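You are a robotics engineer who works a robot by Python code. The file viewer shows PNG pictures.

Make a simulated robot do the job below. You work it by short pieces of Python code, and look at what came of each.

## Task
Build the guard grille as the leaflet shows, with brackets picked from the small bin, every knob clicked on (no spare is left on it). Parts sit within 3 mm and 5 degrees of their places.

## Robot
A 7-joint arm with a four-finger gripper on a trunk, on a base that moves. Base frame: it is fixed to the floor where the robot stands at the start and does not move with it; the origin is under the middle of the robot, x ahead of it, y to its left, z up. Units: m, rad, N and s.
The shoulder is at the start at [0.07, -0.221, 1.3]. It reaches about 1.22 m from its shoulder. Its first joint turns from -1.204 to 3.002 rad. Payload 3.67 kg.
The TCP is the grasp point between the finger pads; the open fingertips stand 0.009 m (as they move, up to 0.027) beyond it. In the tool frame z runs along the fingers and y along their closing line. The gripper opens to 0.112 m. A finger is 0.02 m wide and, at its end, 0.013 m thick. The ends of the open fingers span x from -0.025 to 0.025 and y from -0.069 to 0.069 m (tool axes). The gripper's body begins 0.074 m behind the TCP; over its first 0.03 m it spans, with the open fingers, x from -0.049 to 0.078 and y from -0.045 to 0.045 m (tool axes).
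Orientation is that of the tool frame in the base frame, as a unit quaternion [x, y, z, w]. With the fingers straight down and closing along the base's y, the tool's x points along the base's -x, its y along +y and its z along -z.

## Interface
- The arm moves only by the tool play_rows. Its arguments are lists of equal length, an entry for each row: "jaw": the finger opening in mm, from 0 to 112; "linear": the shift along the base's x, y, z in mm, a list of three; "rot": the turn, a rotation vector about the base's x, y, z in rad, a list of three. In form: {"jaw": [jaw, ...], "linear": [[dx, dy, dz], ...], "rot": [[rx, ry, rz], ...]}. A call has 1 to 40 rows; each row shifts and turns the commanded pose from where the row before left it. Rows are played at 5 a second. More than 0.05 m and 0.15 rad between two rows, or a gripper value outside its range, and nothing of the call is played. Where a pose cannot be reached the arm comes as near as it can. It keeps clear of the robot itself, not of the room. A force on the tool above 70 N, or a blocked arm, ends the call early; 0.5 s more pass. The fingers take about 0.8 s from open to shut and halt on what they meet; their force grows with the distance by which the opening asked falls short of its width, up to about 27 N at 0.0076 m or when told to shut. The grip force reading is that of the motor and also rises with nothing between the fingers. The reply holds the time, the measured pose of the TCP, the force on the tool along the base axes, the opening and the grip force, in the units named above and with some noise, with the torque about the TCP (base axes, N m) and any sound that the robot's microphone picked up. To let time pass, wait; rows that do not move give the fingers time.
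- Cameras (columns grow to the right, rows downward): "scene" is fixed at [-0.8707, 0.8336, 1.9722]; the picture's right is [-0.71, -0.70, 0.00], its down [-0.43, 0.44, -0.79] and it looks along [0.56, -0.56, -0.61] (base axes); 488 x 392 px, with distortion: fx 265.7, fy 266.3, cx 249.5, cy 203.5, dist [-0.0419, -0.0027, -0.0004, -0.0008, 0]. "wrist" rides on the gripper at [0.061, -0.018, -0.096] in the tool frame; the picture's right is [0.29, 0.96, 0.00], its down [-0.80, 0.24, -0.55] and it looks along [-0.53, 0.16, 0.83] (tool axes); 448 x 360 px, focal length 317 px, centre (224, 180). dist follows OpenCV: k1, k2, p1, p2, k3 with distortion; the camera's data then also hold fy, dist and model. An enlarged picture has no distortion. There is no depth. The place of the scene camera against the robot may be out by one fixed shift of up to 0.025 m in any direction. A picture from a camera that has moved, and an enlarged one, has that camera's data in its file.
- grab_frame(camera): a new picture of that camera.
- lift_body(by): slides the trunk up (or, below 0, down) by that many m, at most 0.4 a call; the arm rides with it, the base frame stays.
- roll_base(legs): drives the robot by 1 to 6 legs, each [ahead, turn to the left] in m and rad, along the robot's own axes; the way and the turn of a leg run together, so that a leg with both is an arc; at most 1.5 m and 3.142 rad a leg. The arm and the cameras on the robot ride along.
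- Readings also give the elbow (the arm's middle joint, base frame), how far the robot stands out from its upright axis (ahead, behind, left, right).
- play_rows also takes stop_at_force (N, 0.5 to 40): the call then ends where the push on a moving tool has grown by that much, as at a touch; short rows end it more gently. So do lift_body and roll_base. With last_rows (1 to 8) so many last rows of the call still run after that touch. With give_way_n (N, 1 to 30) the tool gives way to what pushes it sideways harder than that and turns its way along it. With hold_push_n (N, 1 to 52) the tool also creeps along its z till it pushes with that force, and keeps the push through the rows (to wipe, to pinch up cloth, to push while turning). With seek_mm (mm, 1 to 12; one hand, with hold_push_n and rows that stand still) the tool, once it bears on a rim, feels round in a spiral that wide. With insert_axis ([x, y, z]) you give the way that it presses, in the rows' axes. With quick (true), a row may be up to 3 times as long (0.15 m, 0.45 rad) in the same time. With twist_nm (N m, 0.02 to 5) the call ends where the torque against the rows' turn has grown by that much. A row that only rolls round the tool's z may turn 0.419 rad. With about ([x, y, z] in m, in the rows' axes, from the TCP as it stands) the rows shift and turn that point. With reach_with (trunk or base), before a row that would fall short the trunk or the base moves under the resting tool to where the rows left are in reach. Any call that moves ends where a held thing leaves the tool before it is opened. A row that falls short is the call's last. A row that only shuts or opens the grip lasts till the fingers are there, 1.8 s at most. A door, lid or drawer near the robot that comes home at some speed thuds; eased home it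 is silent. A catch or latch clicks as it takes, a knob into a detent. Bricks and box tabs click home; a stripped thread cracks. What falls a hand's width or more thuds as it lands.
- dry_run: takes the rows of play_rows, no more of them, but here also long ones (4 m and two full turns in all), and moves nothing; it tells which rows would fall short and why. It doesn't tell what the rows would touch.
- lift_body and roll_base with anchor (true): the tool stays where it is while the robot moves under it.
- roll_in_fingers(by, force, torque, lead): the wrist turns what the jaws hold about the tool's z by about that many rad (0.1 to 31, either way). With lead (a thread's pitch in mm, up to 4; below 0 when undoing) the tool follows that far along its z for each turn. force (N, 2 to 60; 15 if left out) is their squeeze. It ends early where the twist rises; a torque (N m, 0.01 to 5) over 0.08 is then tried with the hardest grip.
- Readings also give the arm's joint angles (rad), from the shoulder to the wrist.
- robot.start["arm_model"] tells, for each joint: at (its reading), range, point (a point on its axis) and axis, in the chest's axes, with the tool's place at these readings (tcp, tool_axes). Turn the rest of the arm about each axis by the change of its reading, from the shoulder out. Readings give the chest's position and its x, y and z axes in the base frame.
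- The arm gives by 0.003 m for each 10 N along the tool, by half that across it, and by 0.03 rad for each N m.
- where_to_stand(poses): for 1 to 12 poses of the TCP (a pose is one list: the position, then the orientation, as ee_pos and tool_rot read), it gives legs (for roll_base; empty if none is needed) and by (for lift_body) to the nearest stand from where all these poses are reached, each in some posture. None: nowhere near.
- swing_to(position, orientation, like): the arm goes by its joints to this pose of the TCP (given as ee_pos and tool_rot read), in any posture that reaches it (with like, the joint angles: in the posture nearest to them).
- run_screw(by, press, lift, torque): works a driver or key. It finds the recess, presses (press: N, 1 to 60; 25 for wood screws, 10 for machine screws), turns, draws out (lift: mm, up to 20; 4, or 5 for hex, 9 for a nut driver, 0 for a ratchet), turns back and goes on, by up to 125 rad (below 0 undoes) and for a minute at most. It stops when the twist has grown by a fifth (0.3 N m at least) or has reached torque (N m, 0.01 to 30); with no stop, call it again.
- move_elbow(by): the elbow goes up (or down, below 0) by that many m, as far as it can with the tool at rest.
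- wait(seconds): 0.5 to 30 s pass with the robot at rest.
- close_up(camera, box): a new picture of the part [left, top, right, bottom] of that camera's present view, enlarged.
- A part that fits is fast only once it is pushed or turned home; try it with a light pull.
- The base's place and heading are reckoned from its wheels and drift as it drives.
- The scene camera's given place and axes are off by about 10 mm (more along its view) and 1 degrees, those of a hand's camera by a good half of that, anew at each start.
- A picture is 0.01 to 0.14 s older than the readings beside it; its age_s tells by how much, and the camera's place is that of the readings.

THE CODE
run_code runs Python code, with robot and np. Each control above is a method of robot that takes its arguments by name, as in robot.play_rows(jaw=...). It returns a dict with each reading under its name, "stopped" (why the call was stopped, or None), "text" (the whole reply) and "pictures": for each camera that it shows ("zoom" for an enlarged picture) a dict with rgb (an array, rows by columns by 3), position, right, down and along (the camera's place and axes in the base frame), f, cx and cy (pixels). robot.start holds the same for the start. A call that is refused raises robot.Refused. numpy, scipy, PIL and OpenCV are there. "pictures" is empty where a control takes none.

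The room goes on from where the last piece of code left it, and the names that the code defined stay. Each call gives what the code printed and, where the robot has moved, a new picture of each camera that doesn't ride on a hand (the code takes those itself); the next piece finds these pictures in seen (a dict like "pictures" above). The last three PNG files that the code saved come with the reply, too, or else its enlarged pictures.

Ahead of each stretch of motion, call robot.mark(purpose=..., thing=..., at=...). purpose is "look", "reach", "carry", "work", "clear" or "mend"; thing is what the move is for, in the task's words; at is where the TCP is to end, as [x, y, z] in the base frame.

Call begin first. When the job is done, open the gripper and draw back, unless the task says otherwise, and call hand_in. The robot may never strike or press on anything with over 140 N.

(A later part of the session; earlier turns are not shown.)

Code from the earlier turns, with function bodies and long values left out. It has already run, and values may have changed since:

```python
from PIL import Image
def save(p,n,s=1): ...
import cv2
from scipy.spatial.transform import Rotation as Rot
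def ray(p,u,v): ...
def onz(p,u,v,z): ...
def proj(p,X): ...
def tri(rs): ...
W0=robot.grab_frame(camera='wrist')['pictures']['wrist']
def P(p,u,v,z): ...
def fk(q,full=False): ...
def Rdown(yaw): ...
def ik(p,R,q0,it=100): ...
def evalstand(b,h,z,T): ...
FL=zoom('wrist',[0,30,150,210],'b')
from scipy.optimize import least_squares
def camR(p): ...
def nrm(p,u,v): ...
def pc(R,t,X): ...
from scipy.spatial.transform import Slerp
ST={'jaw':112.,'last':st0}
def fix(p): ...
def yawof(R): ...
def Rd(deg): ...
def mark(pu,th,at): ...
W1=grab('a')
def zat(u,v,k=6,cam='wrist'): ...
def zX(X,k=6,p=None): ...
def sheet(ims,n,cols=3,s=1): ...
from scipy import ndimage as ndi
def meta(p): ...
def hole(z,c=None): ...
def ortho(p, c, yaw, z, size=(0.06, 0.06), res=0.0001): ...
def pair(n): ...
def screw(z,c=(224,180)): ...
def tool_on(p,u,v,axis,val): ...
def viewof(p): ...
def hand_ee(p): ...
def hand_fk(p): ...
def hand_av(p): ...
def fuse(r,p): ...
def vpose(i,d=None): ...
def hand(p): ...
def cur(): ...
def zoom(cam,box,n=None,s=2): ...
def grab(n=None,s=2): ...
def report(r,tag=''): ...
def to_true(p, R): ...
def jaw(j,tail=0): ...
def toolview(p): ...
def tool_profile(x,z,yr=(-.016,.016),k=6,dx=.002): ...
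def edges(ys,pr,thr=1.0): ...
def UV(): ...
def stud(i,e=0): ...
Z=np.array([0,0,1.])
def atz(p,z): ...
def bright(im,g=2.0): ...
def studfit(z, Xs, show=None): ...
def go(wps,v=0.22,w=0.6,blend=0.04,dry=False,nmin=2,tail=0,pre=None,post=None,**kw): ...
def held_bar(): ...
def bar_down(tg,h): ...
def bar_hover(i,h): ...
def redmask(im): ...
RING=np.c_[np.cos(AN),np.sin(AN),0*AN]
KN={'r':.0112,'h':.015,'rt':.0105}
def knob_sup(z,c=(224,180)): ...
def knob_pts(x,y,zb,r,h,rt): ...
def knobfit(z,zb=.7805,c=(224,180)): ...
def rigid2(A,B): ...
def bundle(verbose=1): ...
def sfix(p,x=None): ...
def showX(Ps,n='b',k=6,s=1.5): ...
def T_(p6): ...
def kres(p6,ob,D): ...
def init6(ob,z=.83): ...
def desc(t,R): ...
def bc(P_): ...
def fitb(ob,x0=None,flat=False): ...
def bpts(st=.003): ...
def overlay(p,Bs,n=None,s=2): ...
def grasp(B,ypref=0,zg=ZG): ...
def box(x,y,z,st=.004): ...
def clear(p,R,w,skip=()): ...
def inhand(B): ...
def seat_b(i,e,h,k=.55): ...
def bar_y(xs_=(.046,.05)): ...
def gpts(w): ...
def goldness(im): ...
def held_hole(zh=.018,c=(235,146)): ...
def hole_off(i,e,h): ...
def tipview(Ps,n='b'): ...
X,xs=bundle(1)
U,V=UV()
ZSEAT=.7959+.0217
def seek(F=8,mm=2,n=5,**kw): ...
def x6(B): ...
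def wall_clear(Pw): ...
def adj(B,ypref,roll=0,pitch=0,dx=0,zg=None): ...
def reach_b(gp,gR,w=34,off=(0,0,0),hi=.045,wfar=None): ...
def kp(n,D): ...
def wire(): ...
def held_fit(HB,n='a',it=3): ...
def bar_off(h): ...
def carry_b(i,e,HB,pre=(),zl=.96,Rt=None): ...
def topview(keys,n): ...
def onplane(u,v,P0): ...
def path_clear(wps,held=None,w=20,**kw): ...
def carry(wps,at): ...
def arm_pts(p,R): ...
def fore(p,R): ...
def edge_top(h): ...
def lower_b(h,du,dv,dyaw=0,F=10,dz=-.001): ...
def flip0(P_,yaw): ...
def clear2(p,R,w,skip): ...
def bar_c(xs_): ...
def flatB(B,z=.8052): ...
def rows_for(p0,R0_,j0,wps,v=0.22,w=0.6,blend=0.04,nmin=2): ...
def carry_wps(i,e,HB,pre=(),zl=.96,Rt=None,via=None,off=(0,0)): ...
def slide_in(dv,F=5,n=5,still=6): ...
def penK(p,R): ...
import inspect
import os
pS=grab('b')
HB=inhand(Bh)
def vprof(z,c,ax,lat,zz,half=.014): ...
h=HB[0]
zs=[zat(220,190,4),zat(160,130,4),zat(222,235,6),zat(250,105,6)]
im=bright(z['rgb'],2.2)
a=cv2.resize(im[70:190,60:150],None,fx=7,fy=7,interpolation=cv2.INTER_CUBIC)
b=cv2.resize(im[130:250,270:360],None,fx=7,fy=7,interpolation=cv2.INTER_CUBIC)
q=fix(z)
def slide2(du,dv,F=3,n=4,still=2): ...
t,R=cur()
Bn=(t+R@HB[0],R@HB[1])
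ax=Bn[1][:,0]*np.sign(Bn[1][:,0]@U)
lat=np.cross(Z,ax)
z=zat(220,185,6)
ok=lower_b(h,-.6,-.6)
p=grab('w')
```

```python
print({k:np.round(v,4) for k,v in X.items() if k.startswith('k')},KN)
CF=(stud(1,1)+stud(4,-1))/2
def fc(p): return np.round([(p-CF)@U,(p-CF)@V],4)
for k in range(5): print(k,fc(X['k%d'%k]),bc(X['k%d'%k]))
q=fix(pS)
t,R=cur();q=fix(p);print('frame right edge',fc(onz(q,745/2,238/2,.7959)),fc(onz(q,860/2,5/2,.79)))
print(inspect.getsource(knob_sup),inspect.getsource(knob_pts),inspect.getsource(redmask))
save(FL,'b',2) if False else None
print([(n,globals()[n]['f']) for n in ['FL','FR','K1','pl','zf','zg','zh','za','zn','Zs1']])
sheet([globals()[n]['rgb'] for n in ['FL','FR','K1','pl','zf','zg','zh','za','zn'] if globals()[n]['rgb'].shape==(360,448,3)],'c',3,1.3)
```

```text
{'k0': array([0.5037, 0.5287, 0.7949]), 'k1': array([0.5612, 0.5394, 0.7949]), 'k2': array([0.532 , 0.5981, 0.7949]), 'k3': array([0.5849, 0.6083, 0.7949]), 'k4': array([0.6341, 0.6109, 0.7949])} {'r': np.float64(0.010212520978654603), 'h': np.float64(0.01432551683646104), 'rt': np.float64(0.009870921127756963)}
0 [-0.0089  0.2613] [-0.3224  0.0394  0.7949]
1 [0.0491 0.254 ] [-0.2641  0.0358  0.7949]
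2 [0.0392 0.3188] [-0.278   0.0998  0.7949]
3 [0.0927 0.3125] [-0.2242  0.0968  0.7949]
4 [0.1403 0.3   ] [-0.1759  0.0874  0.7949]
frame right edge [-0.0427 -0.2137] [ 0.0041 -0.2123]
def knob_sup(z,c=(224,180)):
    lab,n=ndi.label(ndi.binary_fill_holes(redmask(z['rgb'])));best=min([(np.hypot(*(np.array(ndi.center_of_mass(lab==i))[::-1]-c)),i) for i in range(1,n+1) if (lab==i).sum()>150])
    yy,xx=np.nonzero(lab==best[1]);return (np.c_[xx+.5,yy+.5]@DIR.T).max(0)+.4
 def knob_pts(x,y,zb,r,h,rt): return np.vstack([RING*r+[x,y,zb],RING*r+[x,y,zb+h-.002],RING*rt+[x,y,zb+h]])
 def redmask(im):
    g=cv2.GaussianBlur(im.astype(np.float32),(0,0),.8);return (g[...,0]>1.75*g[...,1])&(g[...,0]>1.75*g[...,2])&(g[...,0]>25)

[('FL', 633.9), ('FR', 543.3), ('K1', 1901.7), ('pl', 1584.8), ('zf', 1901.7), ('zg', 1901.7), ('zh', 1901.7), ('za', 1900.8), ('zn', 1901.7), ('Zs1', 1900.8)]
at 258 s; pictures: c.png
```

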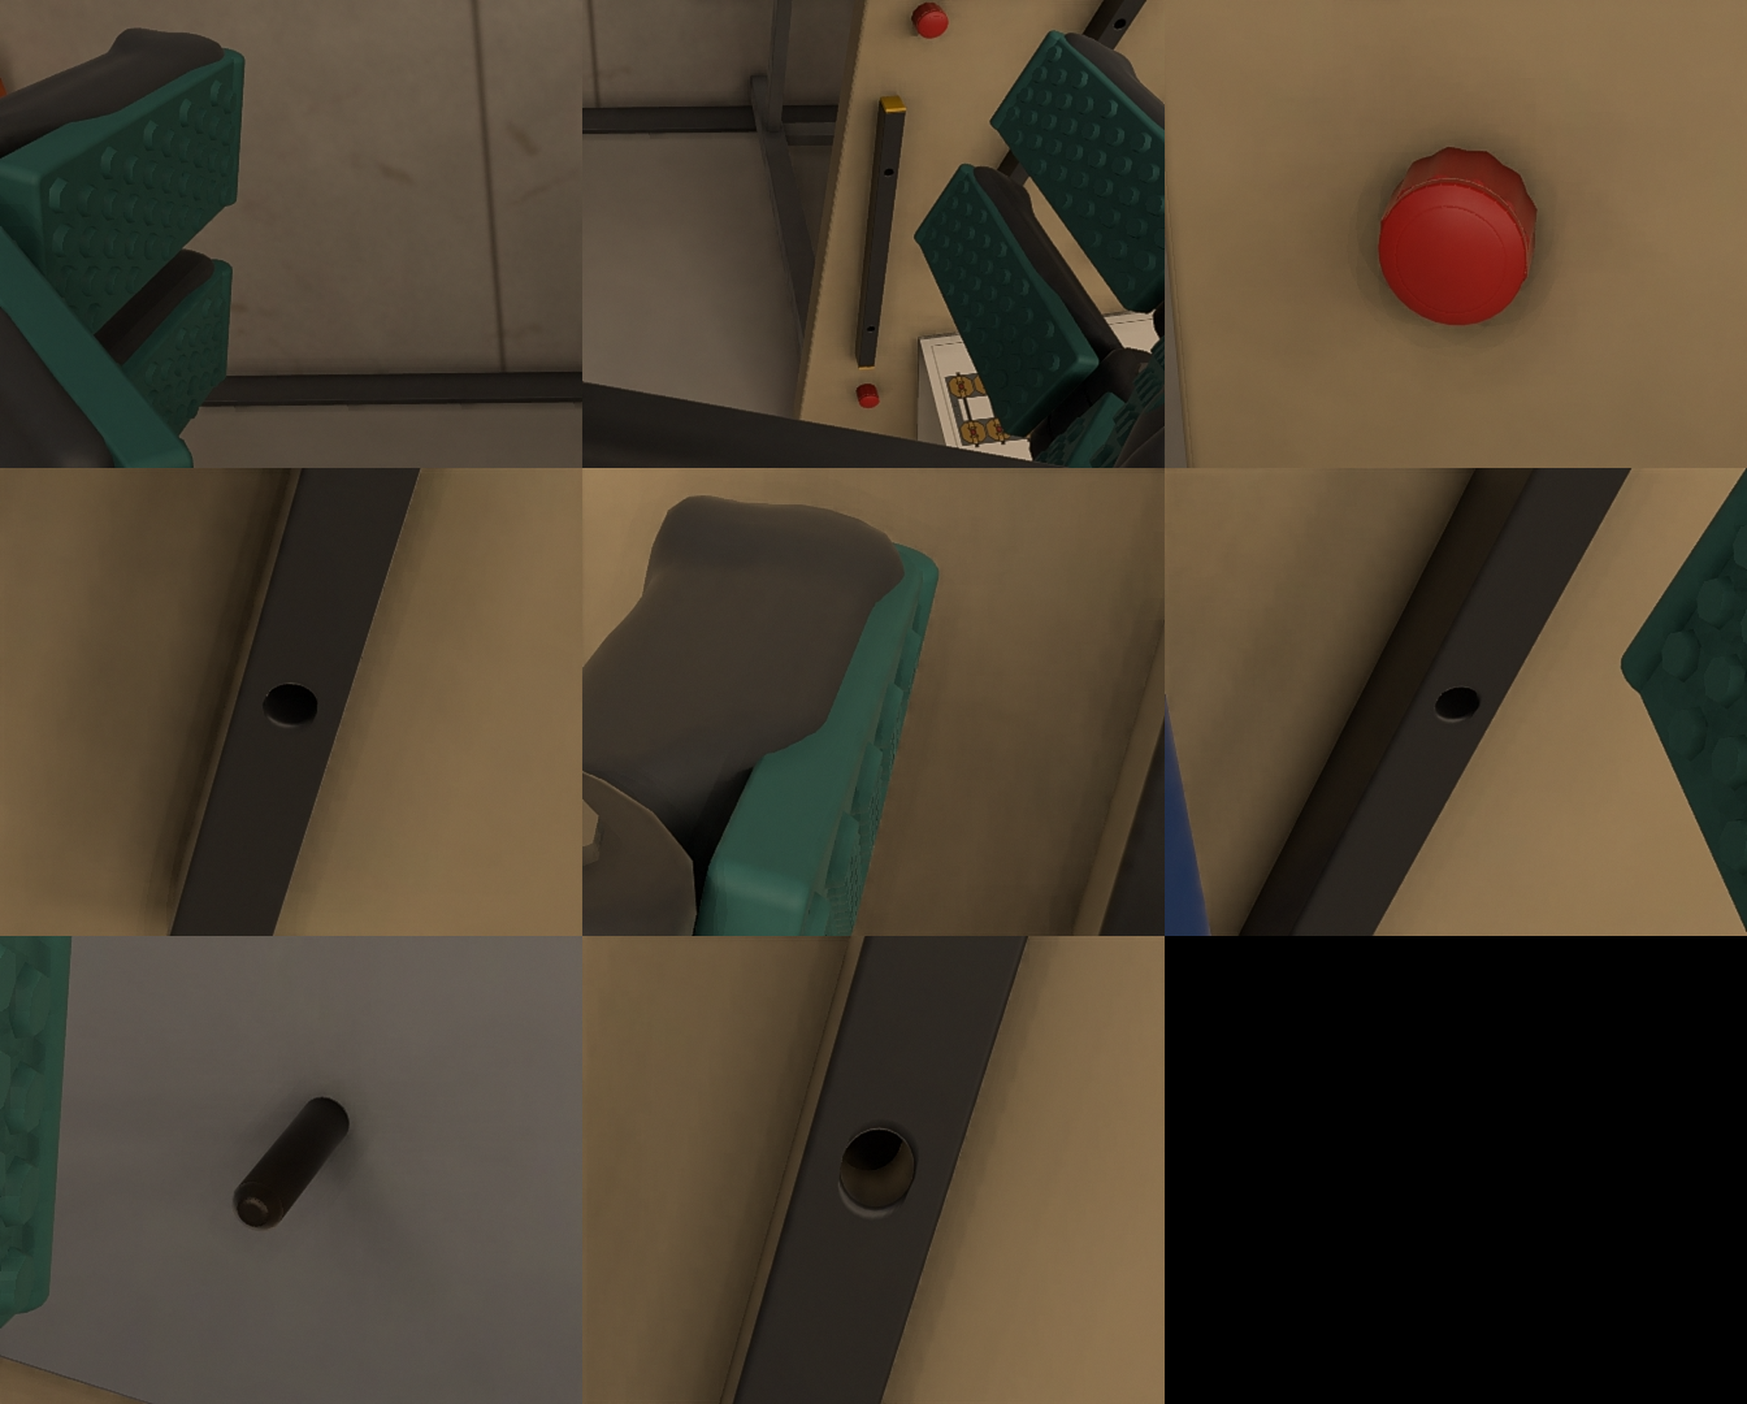

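```python
fs=sorted(os.listdir('.'));print(len(fs),[f for f in fs if not f[0].isdigit()])
names=[k for k,v in globals().items() if isinstance(v,dict) and 'rgb' in v]
lists=[k for k,v in globals().items() if isinstance(v,list) and len(v) and isinstance(v[0],dict) and 'rgb' in v[0]]
dd=[k for k,v in globals().items() if isinstance(v,dict) and len(v) and isinstance(next(iter(v.values())),dict) and 'rgb' in next(iter(v.values()))]
print(lists,dd)
ims=[]
for n in names:
    im=cv2.resize(globals()[n]['rgb'],(224,180),interpolation=cv2.INTER_AREA).copy();cv2.putText(im,n,(3,18),0,.6,(0,255,0),1);ims.append(im)
sheet(ims,'c',8,1)
```

```text
11 ['.link', '.mark', '.new', '.shown', 'a.png', 'b.png', 'c.png', 'now.json', 'pics', 'printed.txt', 'w.png']
['zs', 'zA', 'zB', 'KA', 'KB', 'zs2', 'zs_'] ['seen', 'Z1', 'Z2', 'Z5']
at 258 s; pictures: c.png
```

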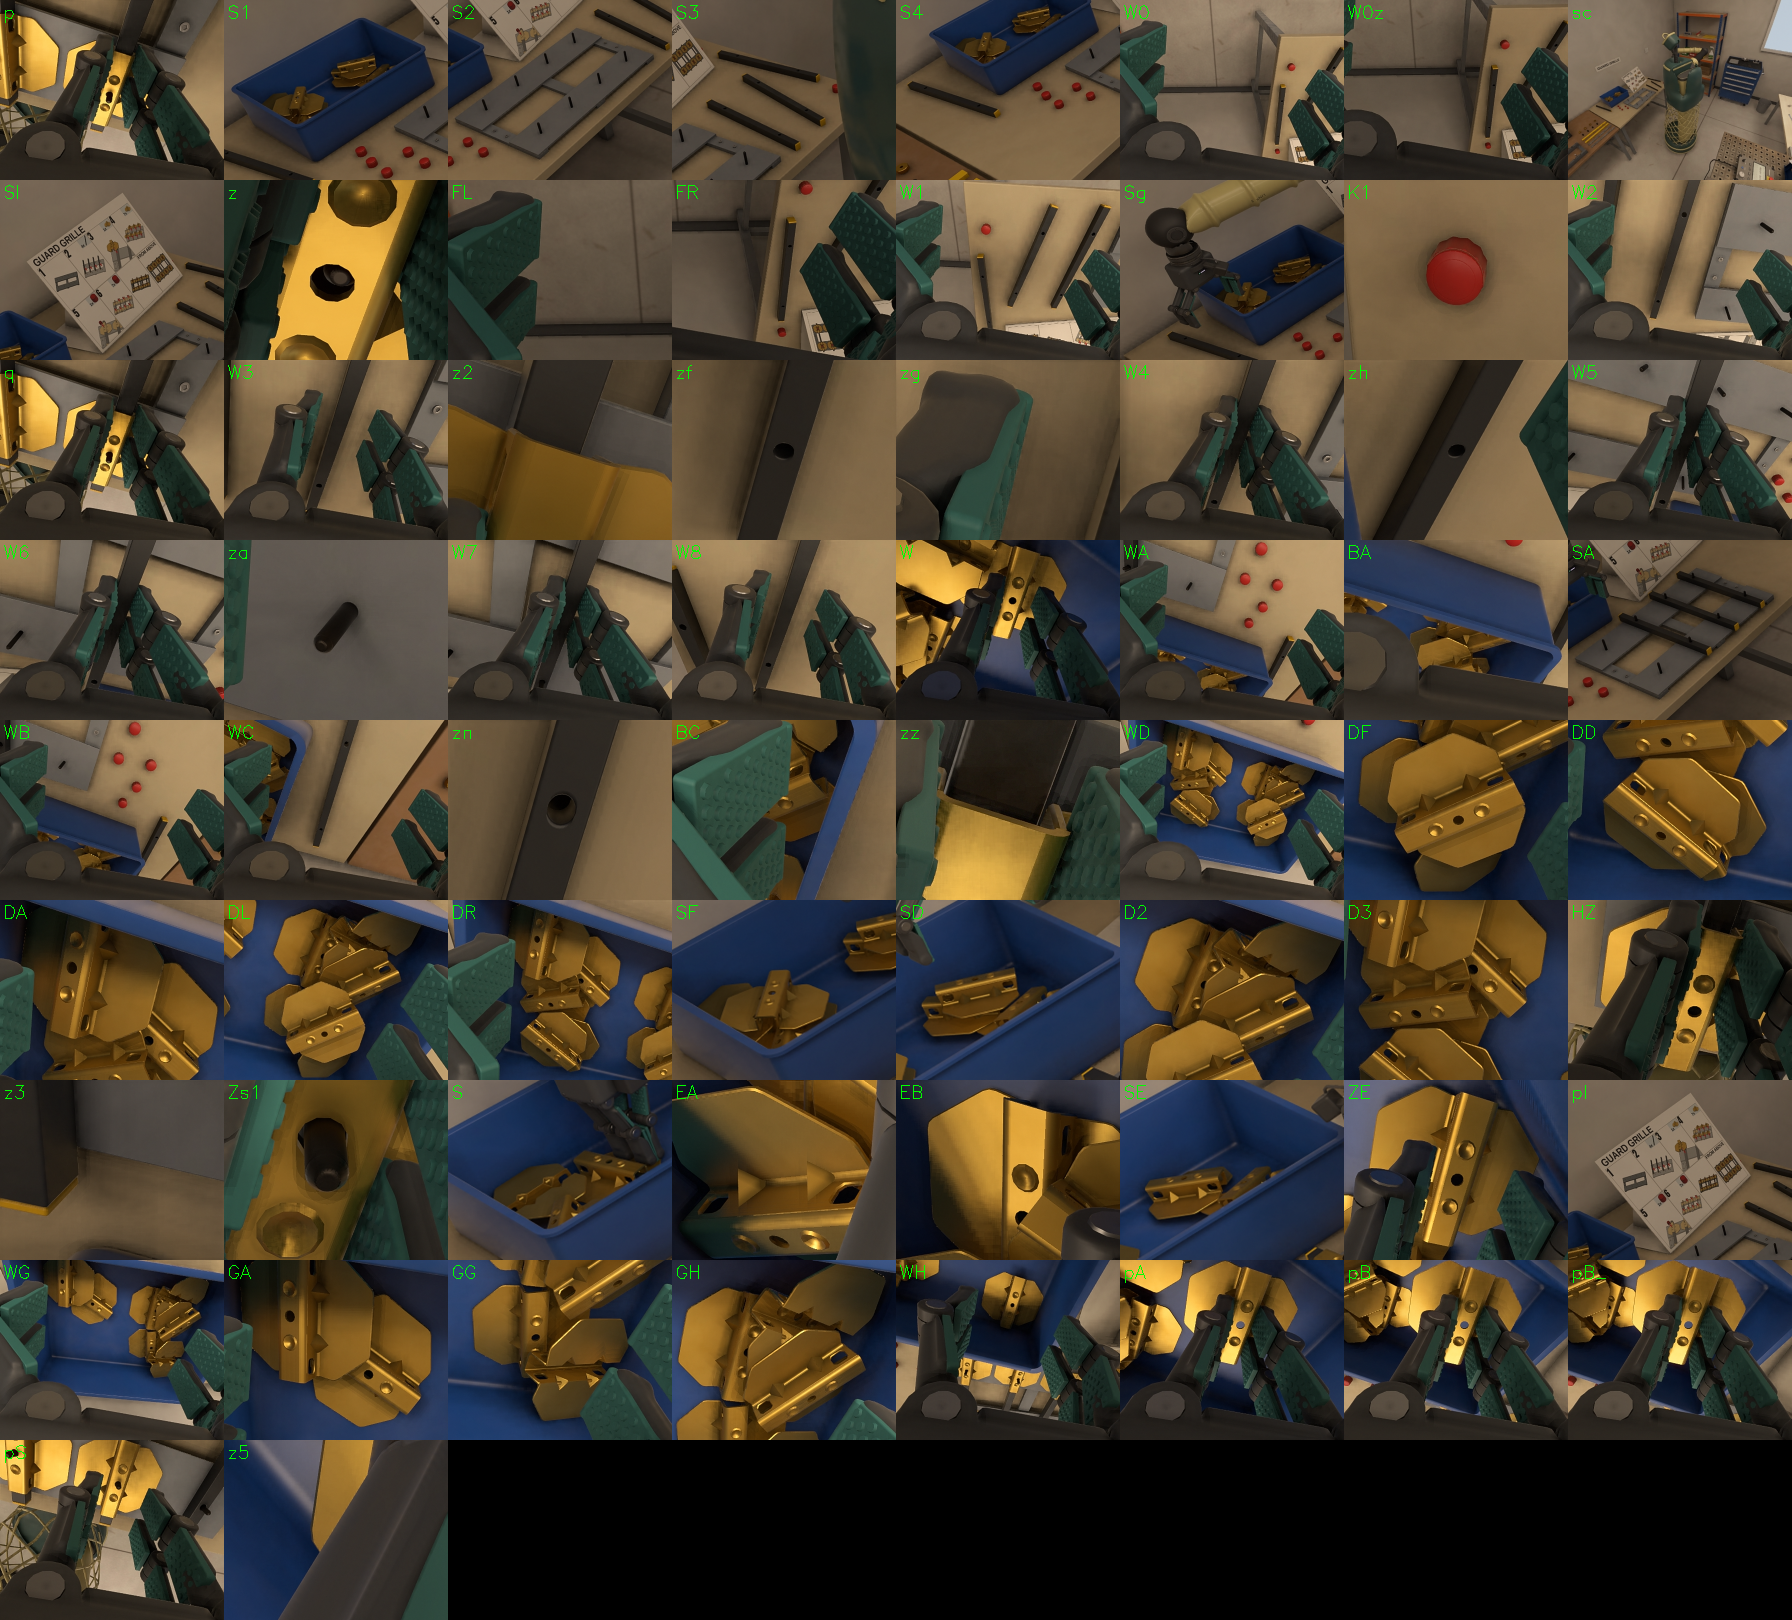

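```python
za1=zoom('scene',[128,168,168,200]);za2=zoom('scene',[118,140,178,190])
sheet([za1['rgb'],za2['rgb']],'b',2,1.8)
sheet([bright(W0['rgb'],1.5),bright(W1['rgb'],1.5)],'c',2,2)
```

```text
at 258 s; pictures: b.png, c.png
```

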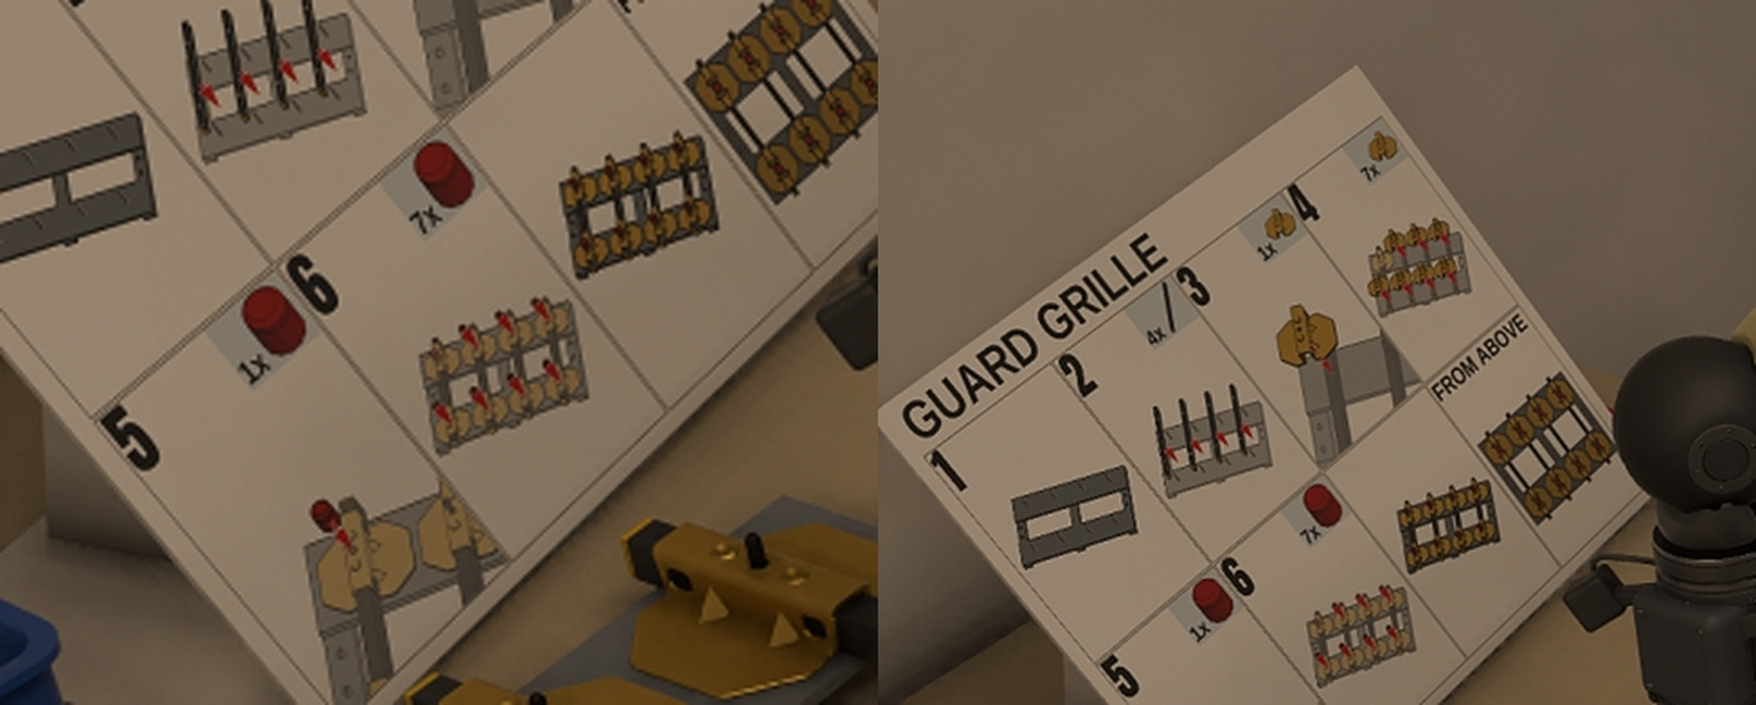

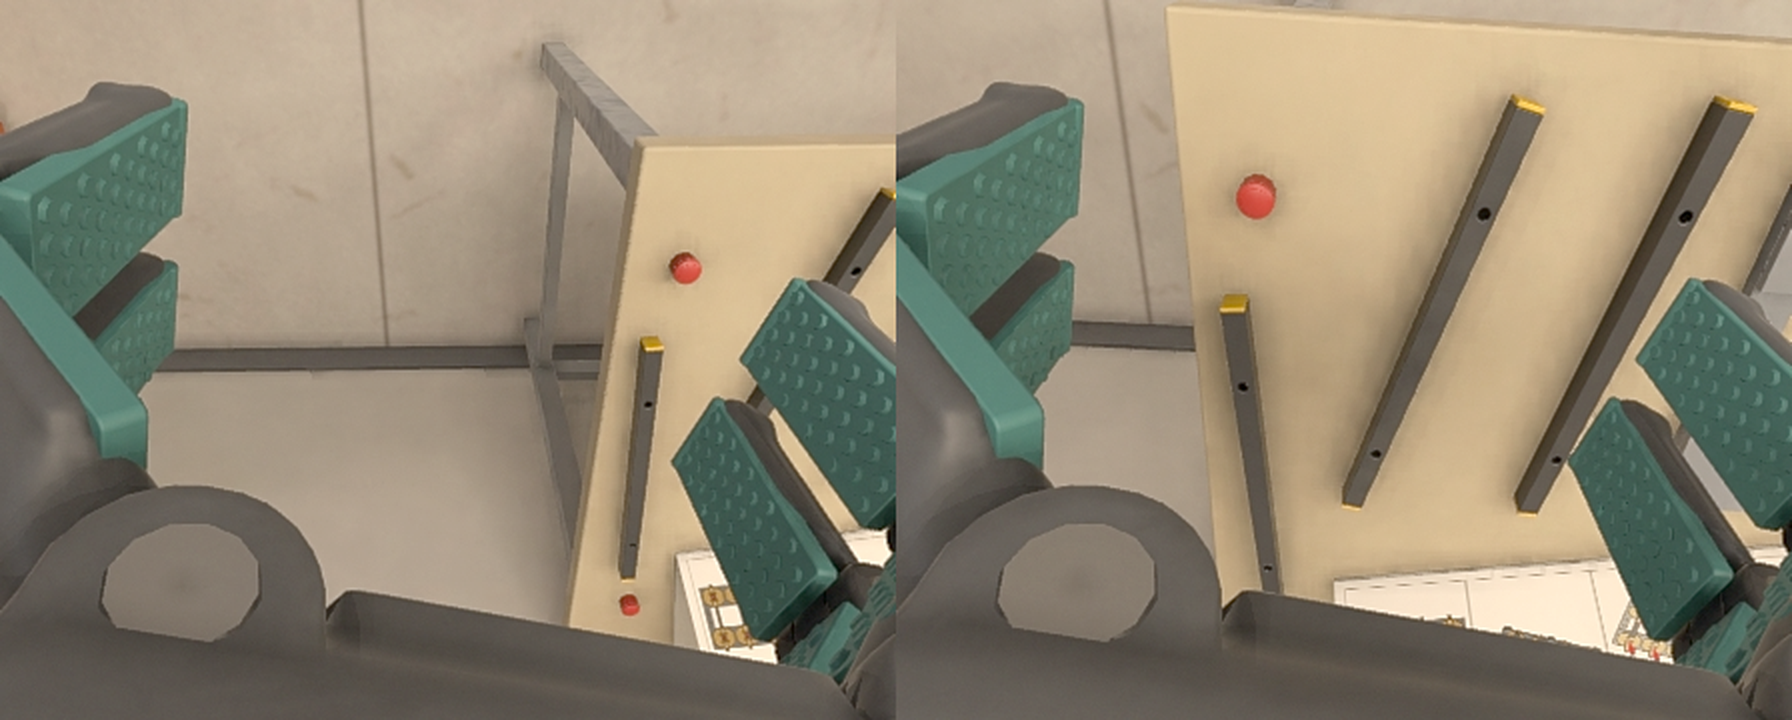

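```python
YK=-75;RK=Rd(YK);ZK=.8102
mark('clear','bracket',atz(ST['cp'],.875))
r=jaw(34)
p0=ST['cp'].copy();k=atz(X['k1'],0)
Rm=Slerp([0,1],Rot.from_matrix([ST['cR'],RK]));d=(k-p0)*[1,1,0];d/=np.linalg.norm(d)
r=go([(atz(p0,.875),ST['cR'],34)],v=.15)
pS=grab('b')
wps=[(atz(p0+d*.05,.91),Rm(.12).as_matrix(),34),(atz(k-d*.04,.905),Rm(.92).as_matrix(),32),(atz(k,.87),RK,32,.15),(atz(k,.84),RK,32,.08)]
m=path_clear(wps,None,32,v=.22)
go(wps,v=.22,w=.72,dry=True)
```

```text
t 259.4 p [0.5777 0.1102 0.8352] yaw -161.96 F [-0.4, 0.2, 0.3] M [0.01, 0.01, 0.02] w 0.0341 g 0.0 q [1.71 2.06 0.89 2.27 1.19 1.11 0.95]  ['mean force: [0.29, -0.41, 0.2]']
 t 260.5 p [0.5762 0.108  0.8759] yaw -161.97 F [0.8, -0.1, 0.4] M [0.01, -0.01, 0.02] w 0.0341 g 0.0 q [1.7  2.1  0.99 2.31 1.25 1.19 0.92]  
   err mm [-2.2 -1.9  0.9] mrad [-2.7 -3.7  6.2]
rows 18 leaflet 188 bin [183, 173, 174, 161, 148, 144, 141, 138, 137, 131, 126, 121, 117, 112, 105, 101, 98, 97]
17 every row is in reach
at 260 s; pictures: scene, b.png
```

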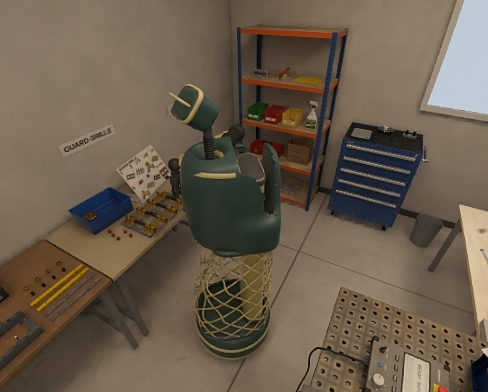

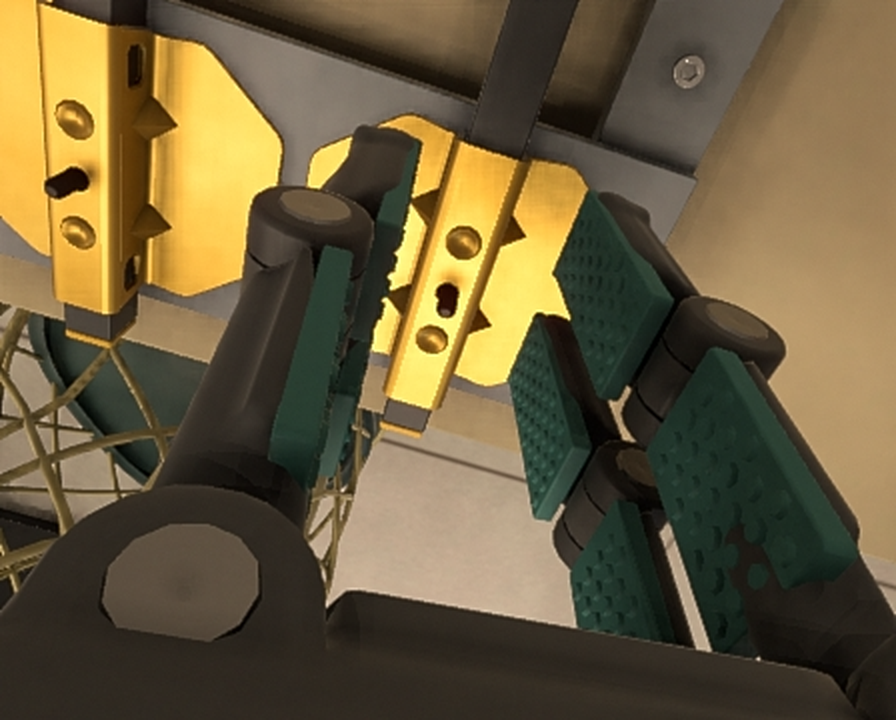

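```python
mark('reach','knob',atz(k,ZK))
r=go(wps,v=.22,w=.72)
p=grab('w')
z=zX(atz(k,.788),5);kf,sd=knobfit(z);print(kf,sd,(kf-atz(k,.7805))*1e3);save(z,'b',1.5)
t,R=cur();print('in tool',R.T@(kf-t))
```

```text
t 264.1 p [0.5582 0.5399 0.8388] yaw -74.83 F [-0.3, -0.3, -0.1] M [-0.02, 0.03, 0.02] w 0.0321 g 0.1 q [1.63 1.   1.   1.93 1.4  1.07 0.1 ]  
   err mm [-2.9  0.5 -1.2] mrad [1.3 4.8 3. ]
[0.5601 0.5401 0.7805] 0.719762857196499 [-1.0314  0.6847  0.    ]
in tool [-0.0005  0.0021  0.0583]
at 264 s; pictures: scene, w.png, b.png
```

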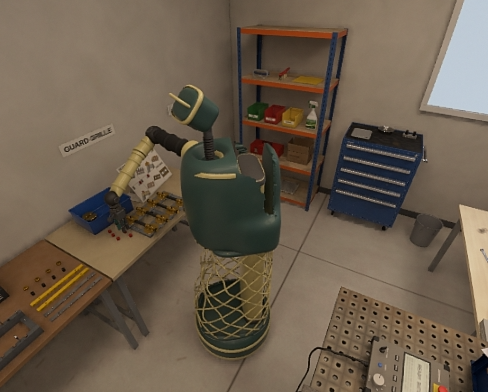

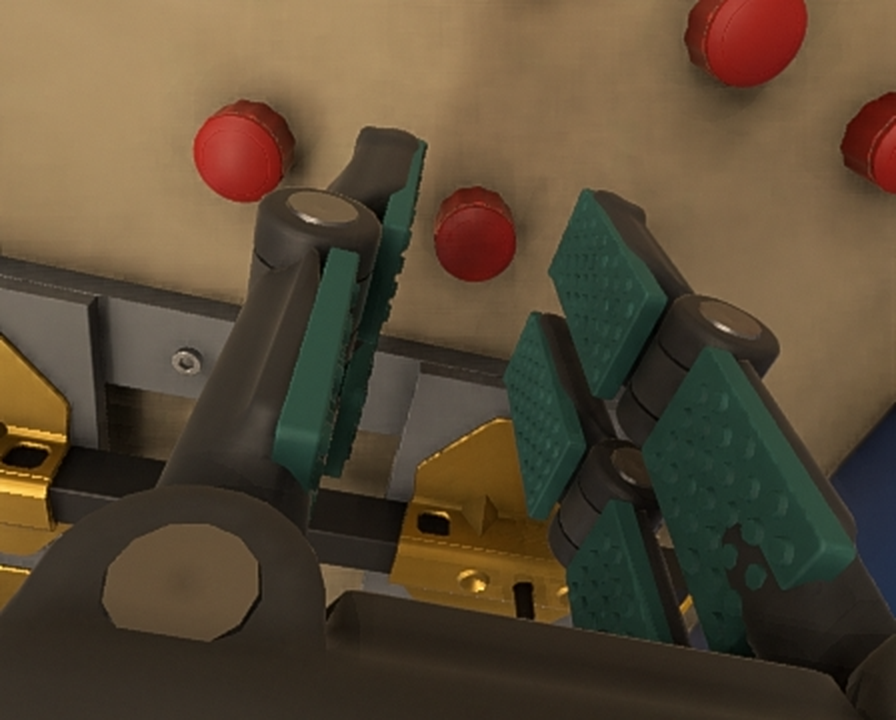

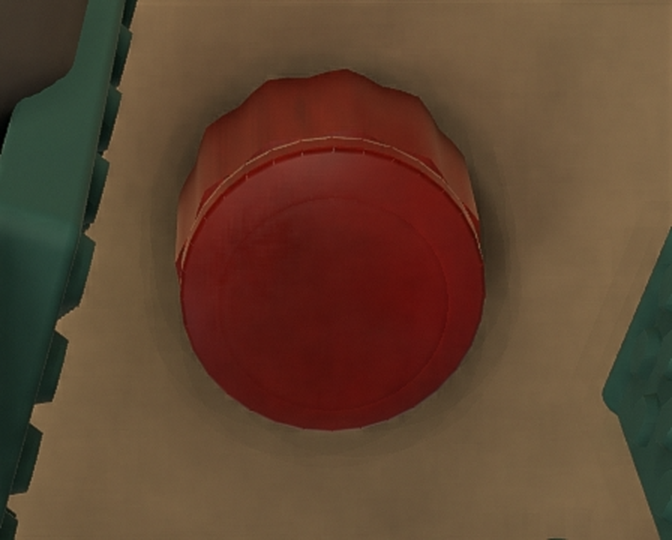

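```python
KP_={n:atz(X[n],.7805) for n in ['k0','k1','k2','k3','k4']}
def kmeas(n,kk=5):
    g=fix(grab());u,v=proj(g,atz(KP_[n],.788))[0];z=zat(u,v,kk);c=proj(fix(z),atz(KP_[n],.788))[0];kf,sd=knobfit(z,c=tuple(c));print(n,kf,round(sd,2),np.round((kf-KP_[n])*1e3,1));return kf
KP_['k1']=kf;KP_['k0']=kmeas('k0')
r=go([(atz(kf,ZK+.012),RK,32),(atz(kf,ZK),RK,32,.03)],v=.06,blend=.003)
r=jaw(0)
p=grab('w');z=zat(236,128,5);save(dict(z,rgb=bright(z['rgb'],1.6)),'b',2)
```

```text
k0 [0.5034 0.5295 0.7805] 1.09 [-0.3  0.8  0. ]
 t 265.7 p [0.5571 0.5414 0.8102] yaw -74.83 F [-0.3, 0.3, 0.7] M [0.0, 0.01, 0.03] w 0.0321 g 0.0 q [1.59 0.97 0.99 1.9  1.38 1.03 0.12]  
   err mm [-3.   1.4 -0. ] mrad [1.7 5.  3. ]
 t 266.6 p [0.5567 0.5411 0.8104] yaw -74.82 F [0.5, -0.4, -0.6] M [0.0, -0.03, 0.0] w 0.0173 g 26.6 q [1.59 0.98 0.99 1.91 1.38 1.03 0.12]  ['mean force: [-0.08, 0.12, 0.23]']
at 267 s; pictures: scene, w.png, b.png
```

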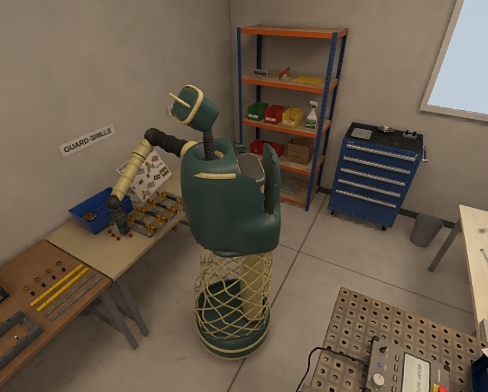

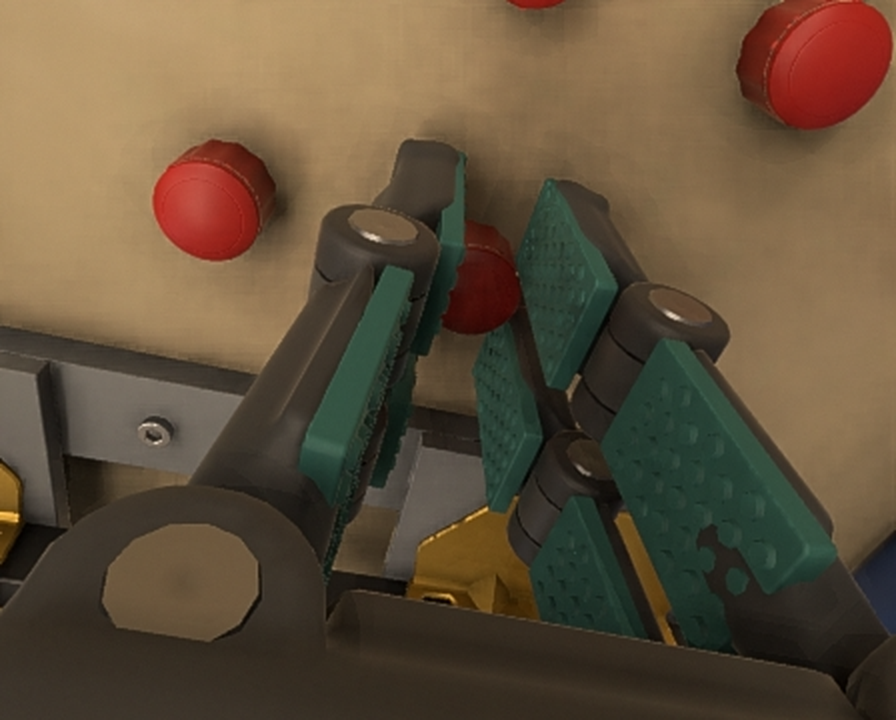

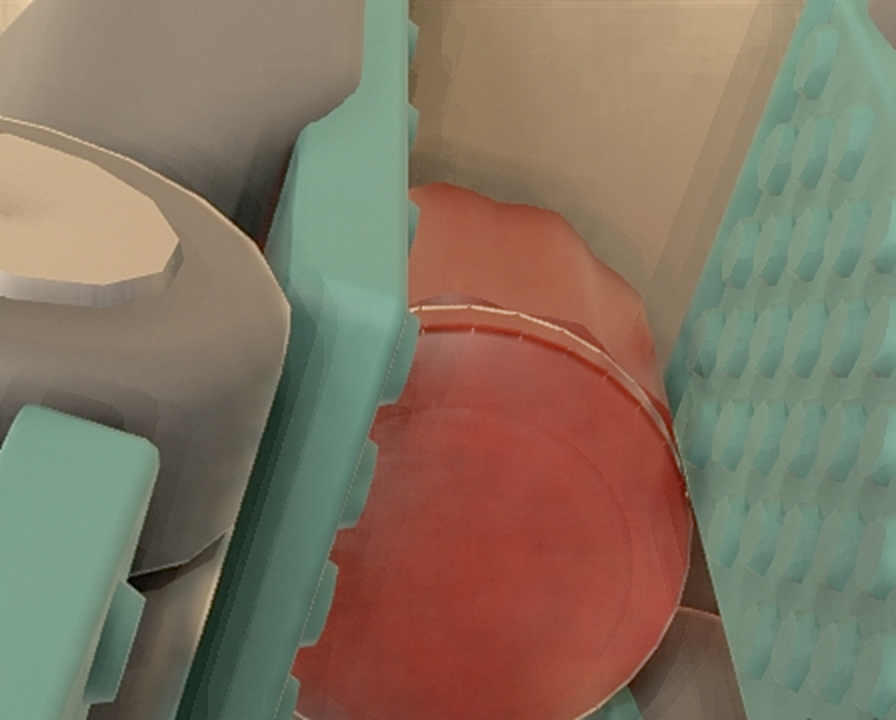

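```python
ST['cp']=ST['cp']+np.array([-.003,.0012,0])
t,R=cur();zb=t[2]-.7805
def kdraw(z,hk,n='b'):
    im=cv2.resize(bright(z['rgb'],1.6),None,fx=2,fy=2,interpolation=cv2.INTER_CUBIC);q=toolview(z)
    a=np.linspace(0,2*np.pi,60);C=np.c_[np.cos(a),np.sin(a),0*a]
    for rr,dz in((KN['r'],0),(KN['r'],KN['h']-.002),(KN['rt'],KN['h'])):
        cv2.polylines(im,[np.round(proj(q,C*rr+hk-[0,0,dz])*2-.5).astype(np.int32)],False,(0,255,0),1)
    if n: Image.fromarray(im).save(n+'.png')
    return im
def kheld(zb):
    z=zat(238,138,5);q=toolview(z);m=ndi.binary_fill_holes(redmask(z['rgb']));lab,n=ndi.label(m);m=lab==np.argmax(np.bincount(lab.ravel())[1:])+1
    yy,xx=np.nonzero(m);P_=np.c_[xx+.5,yy+.5];ang=np.radians([-100,-85,-70,-55,-40,-25,-10,5,20,35,50,65,80,95]);D=np.c_[np.cos(ang),np.sin(ang)];sp=(P_@D.T).max(0)+.4
    def mod(x): return (proj(q,np.vstack([RING*KN['r']+[x[0],x[1],zb],RING*KN['r']+[x[0],x[1],zb-KN['h']+.002],RING*KN['rt']+[x[0],x[1],zb-KN['h']]]))@D.T).max(0)
    s=least_squares(lambda x:mod(x)-sp,[0,0],x_scale=1e-3,loss='soft_l1');hk=np.r_[s.x,zb];print('knob in hand',np.round(hk*1e3,2),'res',np.round(s.fun,1));return hk,z
hk,z=kheld(zb);kdraw(z,hk);
```

```text
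knob in hand [ 0.91 -0.11 29.93] res [ -1.1  -1.4   1.3   1.    4.8   4.3   0.8 -14.  -19.3 -15.7  -3.8   3.6   2.5   3.1]
at 267 s; pictures: b.png
```

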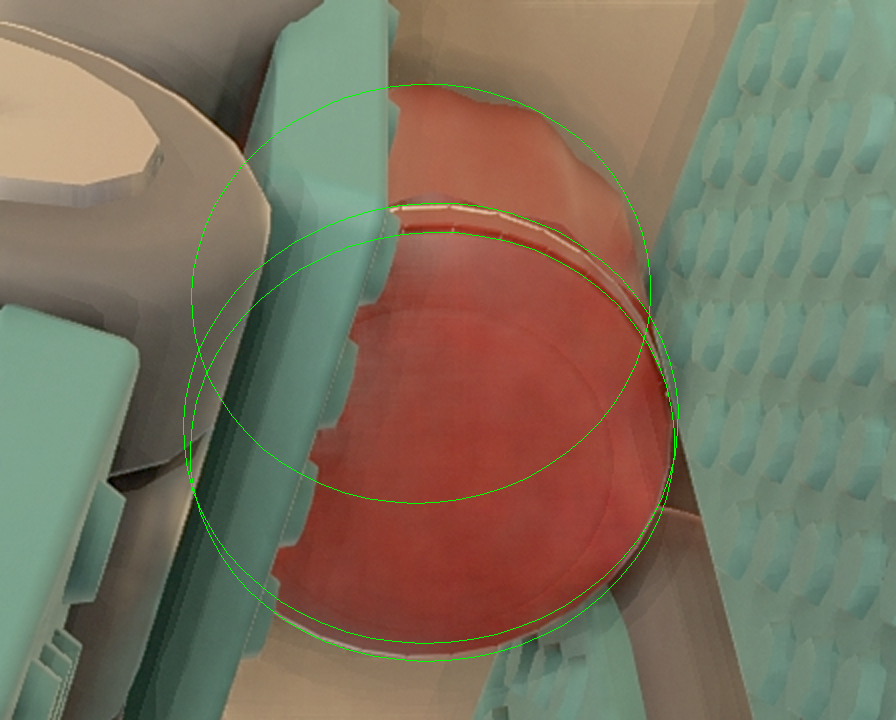

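```python
def kheld(zb):
    z=zat(238,138,5);q=toolview(z);m=ndi.binary_fill_holes(redmask(z['rgb']));lab,n=ndi.label(m);m=lab==np.argmax(np.bincount(lab.ravel())[1:])+1
    m=ndi.binary_opening(m,iterations=4)
    yy,xx=np.nonzero(m);P_=np.c_[xx+.5,yy+.5];ang=np.radians([-100,-85,-70,-55,-40,-25,-10,65,80,95]);D=np.c_[np.cos(ang),np.sin(ang)];sp=(P_@D.T).max(0)+.4
    def mod(x): return (proj(q,np.vstack([RING*KN['r']+[x[0],x[1],zb],RING*KN['r']+[x[0],x[1],zb-KN['h']+.002],RING*KN['rt']+[x[0],x[1],zb-KN['h']]]))@D.T).max(0)
    s=least_squares(lambda x:mod(x)-sp,[0,0],x_scale=1e-3,loss='soft_l1');hk=np.r_[s.x,zb];print('knob in hand',np.round(hk*1e3,2),'res',np.round(s.fun,1));return hk,z
hk,z=kheld(zb)
ZT=.8274
def kcarry(i,e,hk,Rt,gap=.03,zl=.895,via=None):
    hw=Rt@hk;tg=stud(i,e)-atz(hw,0);p0=ST['cp'].copy();d=(tg-p0)*[1,1,0];L=np.linalg.norm(d);d/=L
    Rm=Slerp([0,1],Rot.from_matrix([ST['cR'],Rt]))
    wps=[(atz(p0,.86),ST['cR'],0),(atz(p0+d*min(.04,L*.25),zl),Rm(.15).as_matrix(),0),(atz(tg-d*min(.03,L*.25),zl+.005),Rm(.95).as_matrix(),0),(atz(tg,ZT+gap-hw[2]),Rt,0,.05)]
    return wps,atz(tg,ZSEAT-hw[2])
wps,at=kcarry(1,1,hk,RK)
mark('carry','knob',at)
r=go(wps,v=.2,w=.7,blend=.025,tail=1)
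p=grab('w');zs_=tipview([atz(stud(1,1),ZT)],'b')
```

```text
knob in hand [ 0.92 -0.56 29.93] res [ 1.2 -0.4  1.  -0.6  2.1  0.6 -4.2  0.2  0.3  2.2]
 t 268.9 p [0.6318 0.4586 0.887 ] yaw -74.86 F [0.9, 0.2, 0.5] M [0.03, -0.02, -0.03] w 0.0173 g 26.9 q [ 1.72  1.22  1.    1.97  1.44  1.14 -0.1 ]  
   err mm [ 1.6 -0.5 -0.3] mrad [0.6 3.2 2.4]
448.1 360.3
at 269 s; pictures: scene, w.png, b.png
```

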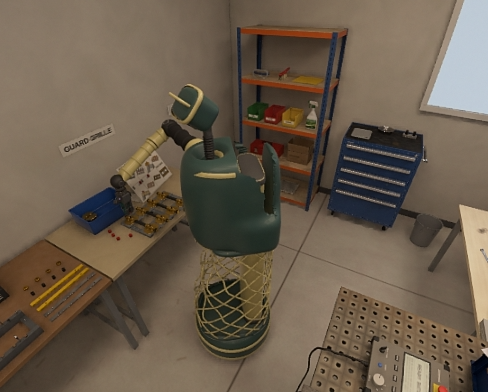

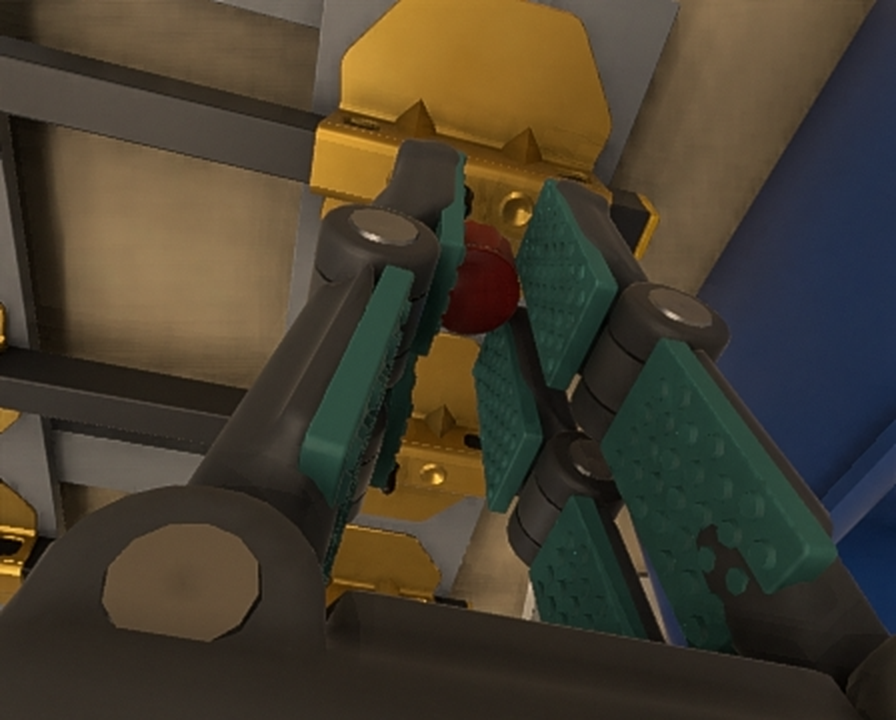

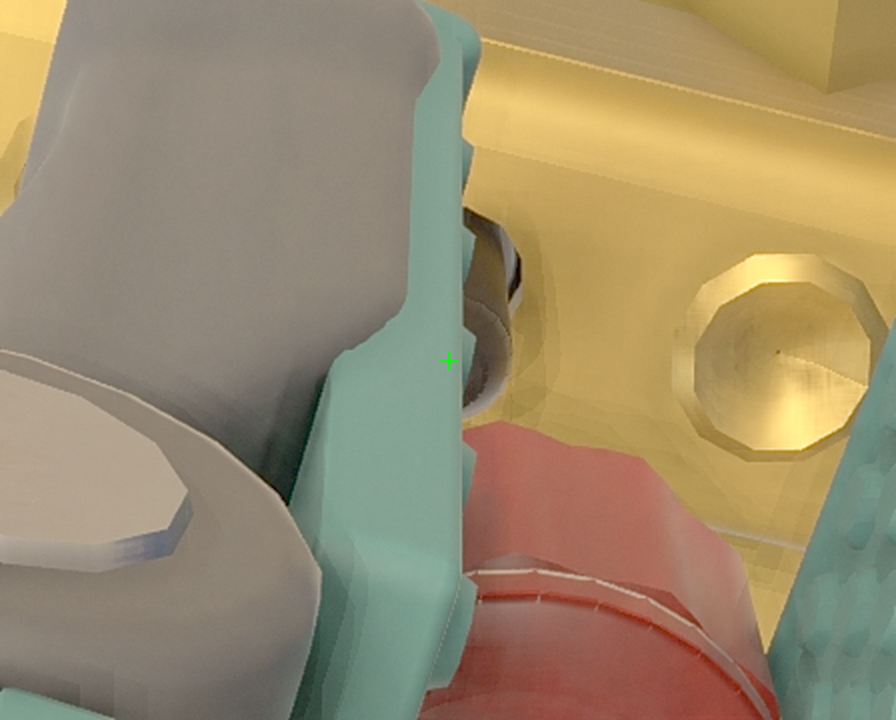

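```python
q=fix(zs_[0]);dm=onz(q,782/2,357/2,ZSEAT);print('dimple',fc(dm)-fc(stud(1,1)))
def koff(i,e,hk):
    t,R=cur();d=t+R@hk-stud(i,e);c=ST['cp']+ST['cR']@hk-stud(i,e);print('knob off (x,y) true %.1f %.1f  cmd %.1f %.1f  bottom z %.4f'%(d[0]*1e3,d[1]*1e3,c[0]*1e3,c[1]*1e3,(t+R@hk)[2]));return atz(d,0)
d=koff(1,1,hk)
ST['cp']=ST['cp']+d*.7
hw=RK@hk;tg=stud(1,1)-atz(hw,0)
r=go([(atz(tg,ZT+.015-hw[2]),RK,0),(atz(tg,ZT+.003-hw[2]),RK,0,.02)],v=.05,blend=.003)
d=koff(1,1,hk);p=grab('w')
```

```text
dimple [0.016  0.0003]
knob off (x,y) true 1.5 -0.4  cmd 0.0 0.0  bottom z 0.8571
 t 270.6 p [0.6314 0.4582 0.8605] yaw -74.77 F [-0.2, -0.8, -0.6] M [0.0, 0.01, -0.01] w 0.0173 g 26.6 q [ 1.68  1.2   0.98  1.95  1.42  1.1  -0.09]  
   err mm [ 1.2 -0.9  0.2] mrad [1.3 1.7 4. ]
knob off (x,y) true 1.1 -0.9  cmd 0.0 0.0  bottom z 0.8306
at 271 s; pictures: scene, w.png
```

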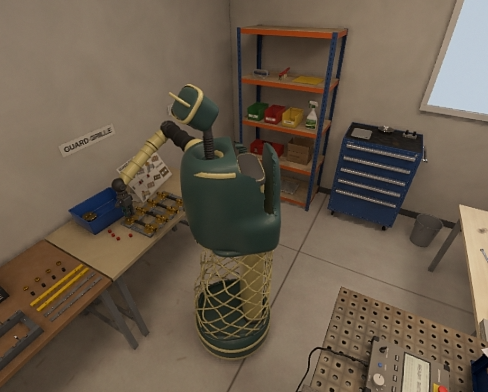

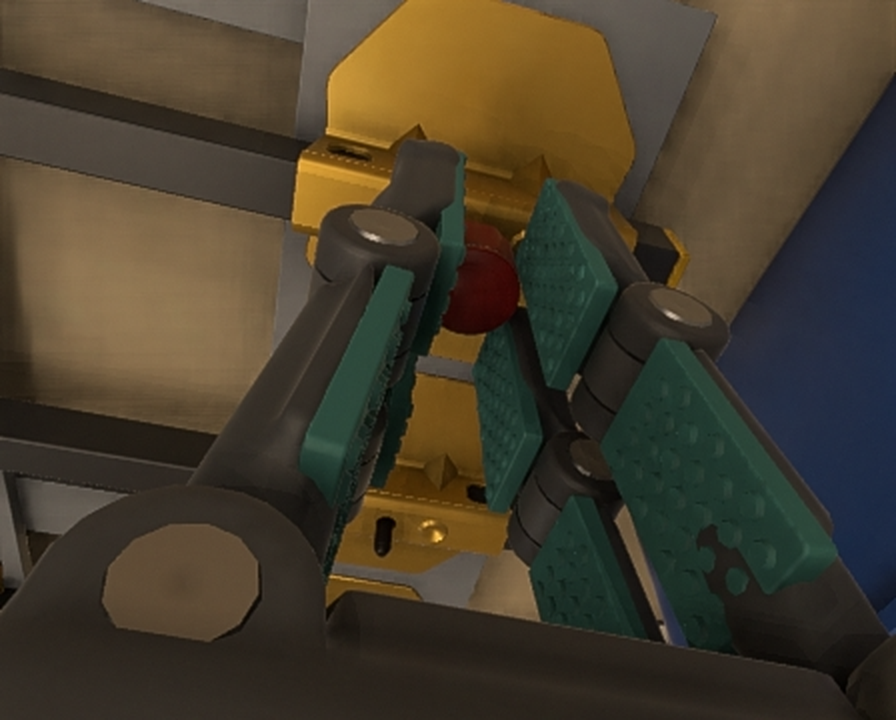

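```python
zs_=tipview([atz(stud(2,1),ZT),atz(stud(1,1)+V*.0479+U*.0207,.7984)],'b')
```

```text
448.1 360.8
447.9 176.0
at 271 s; pictures: b.png
```

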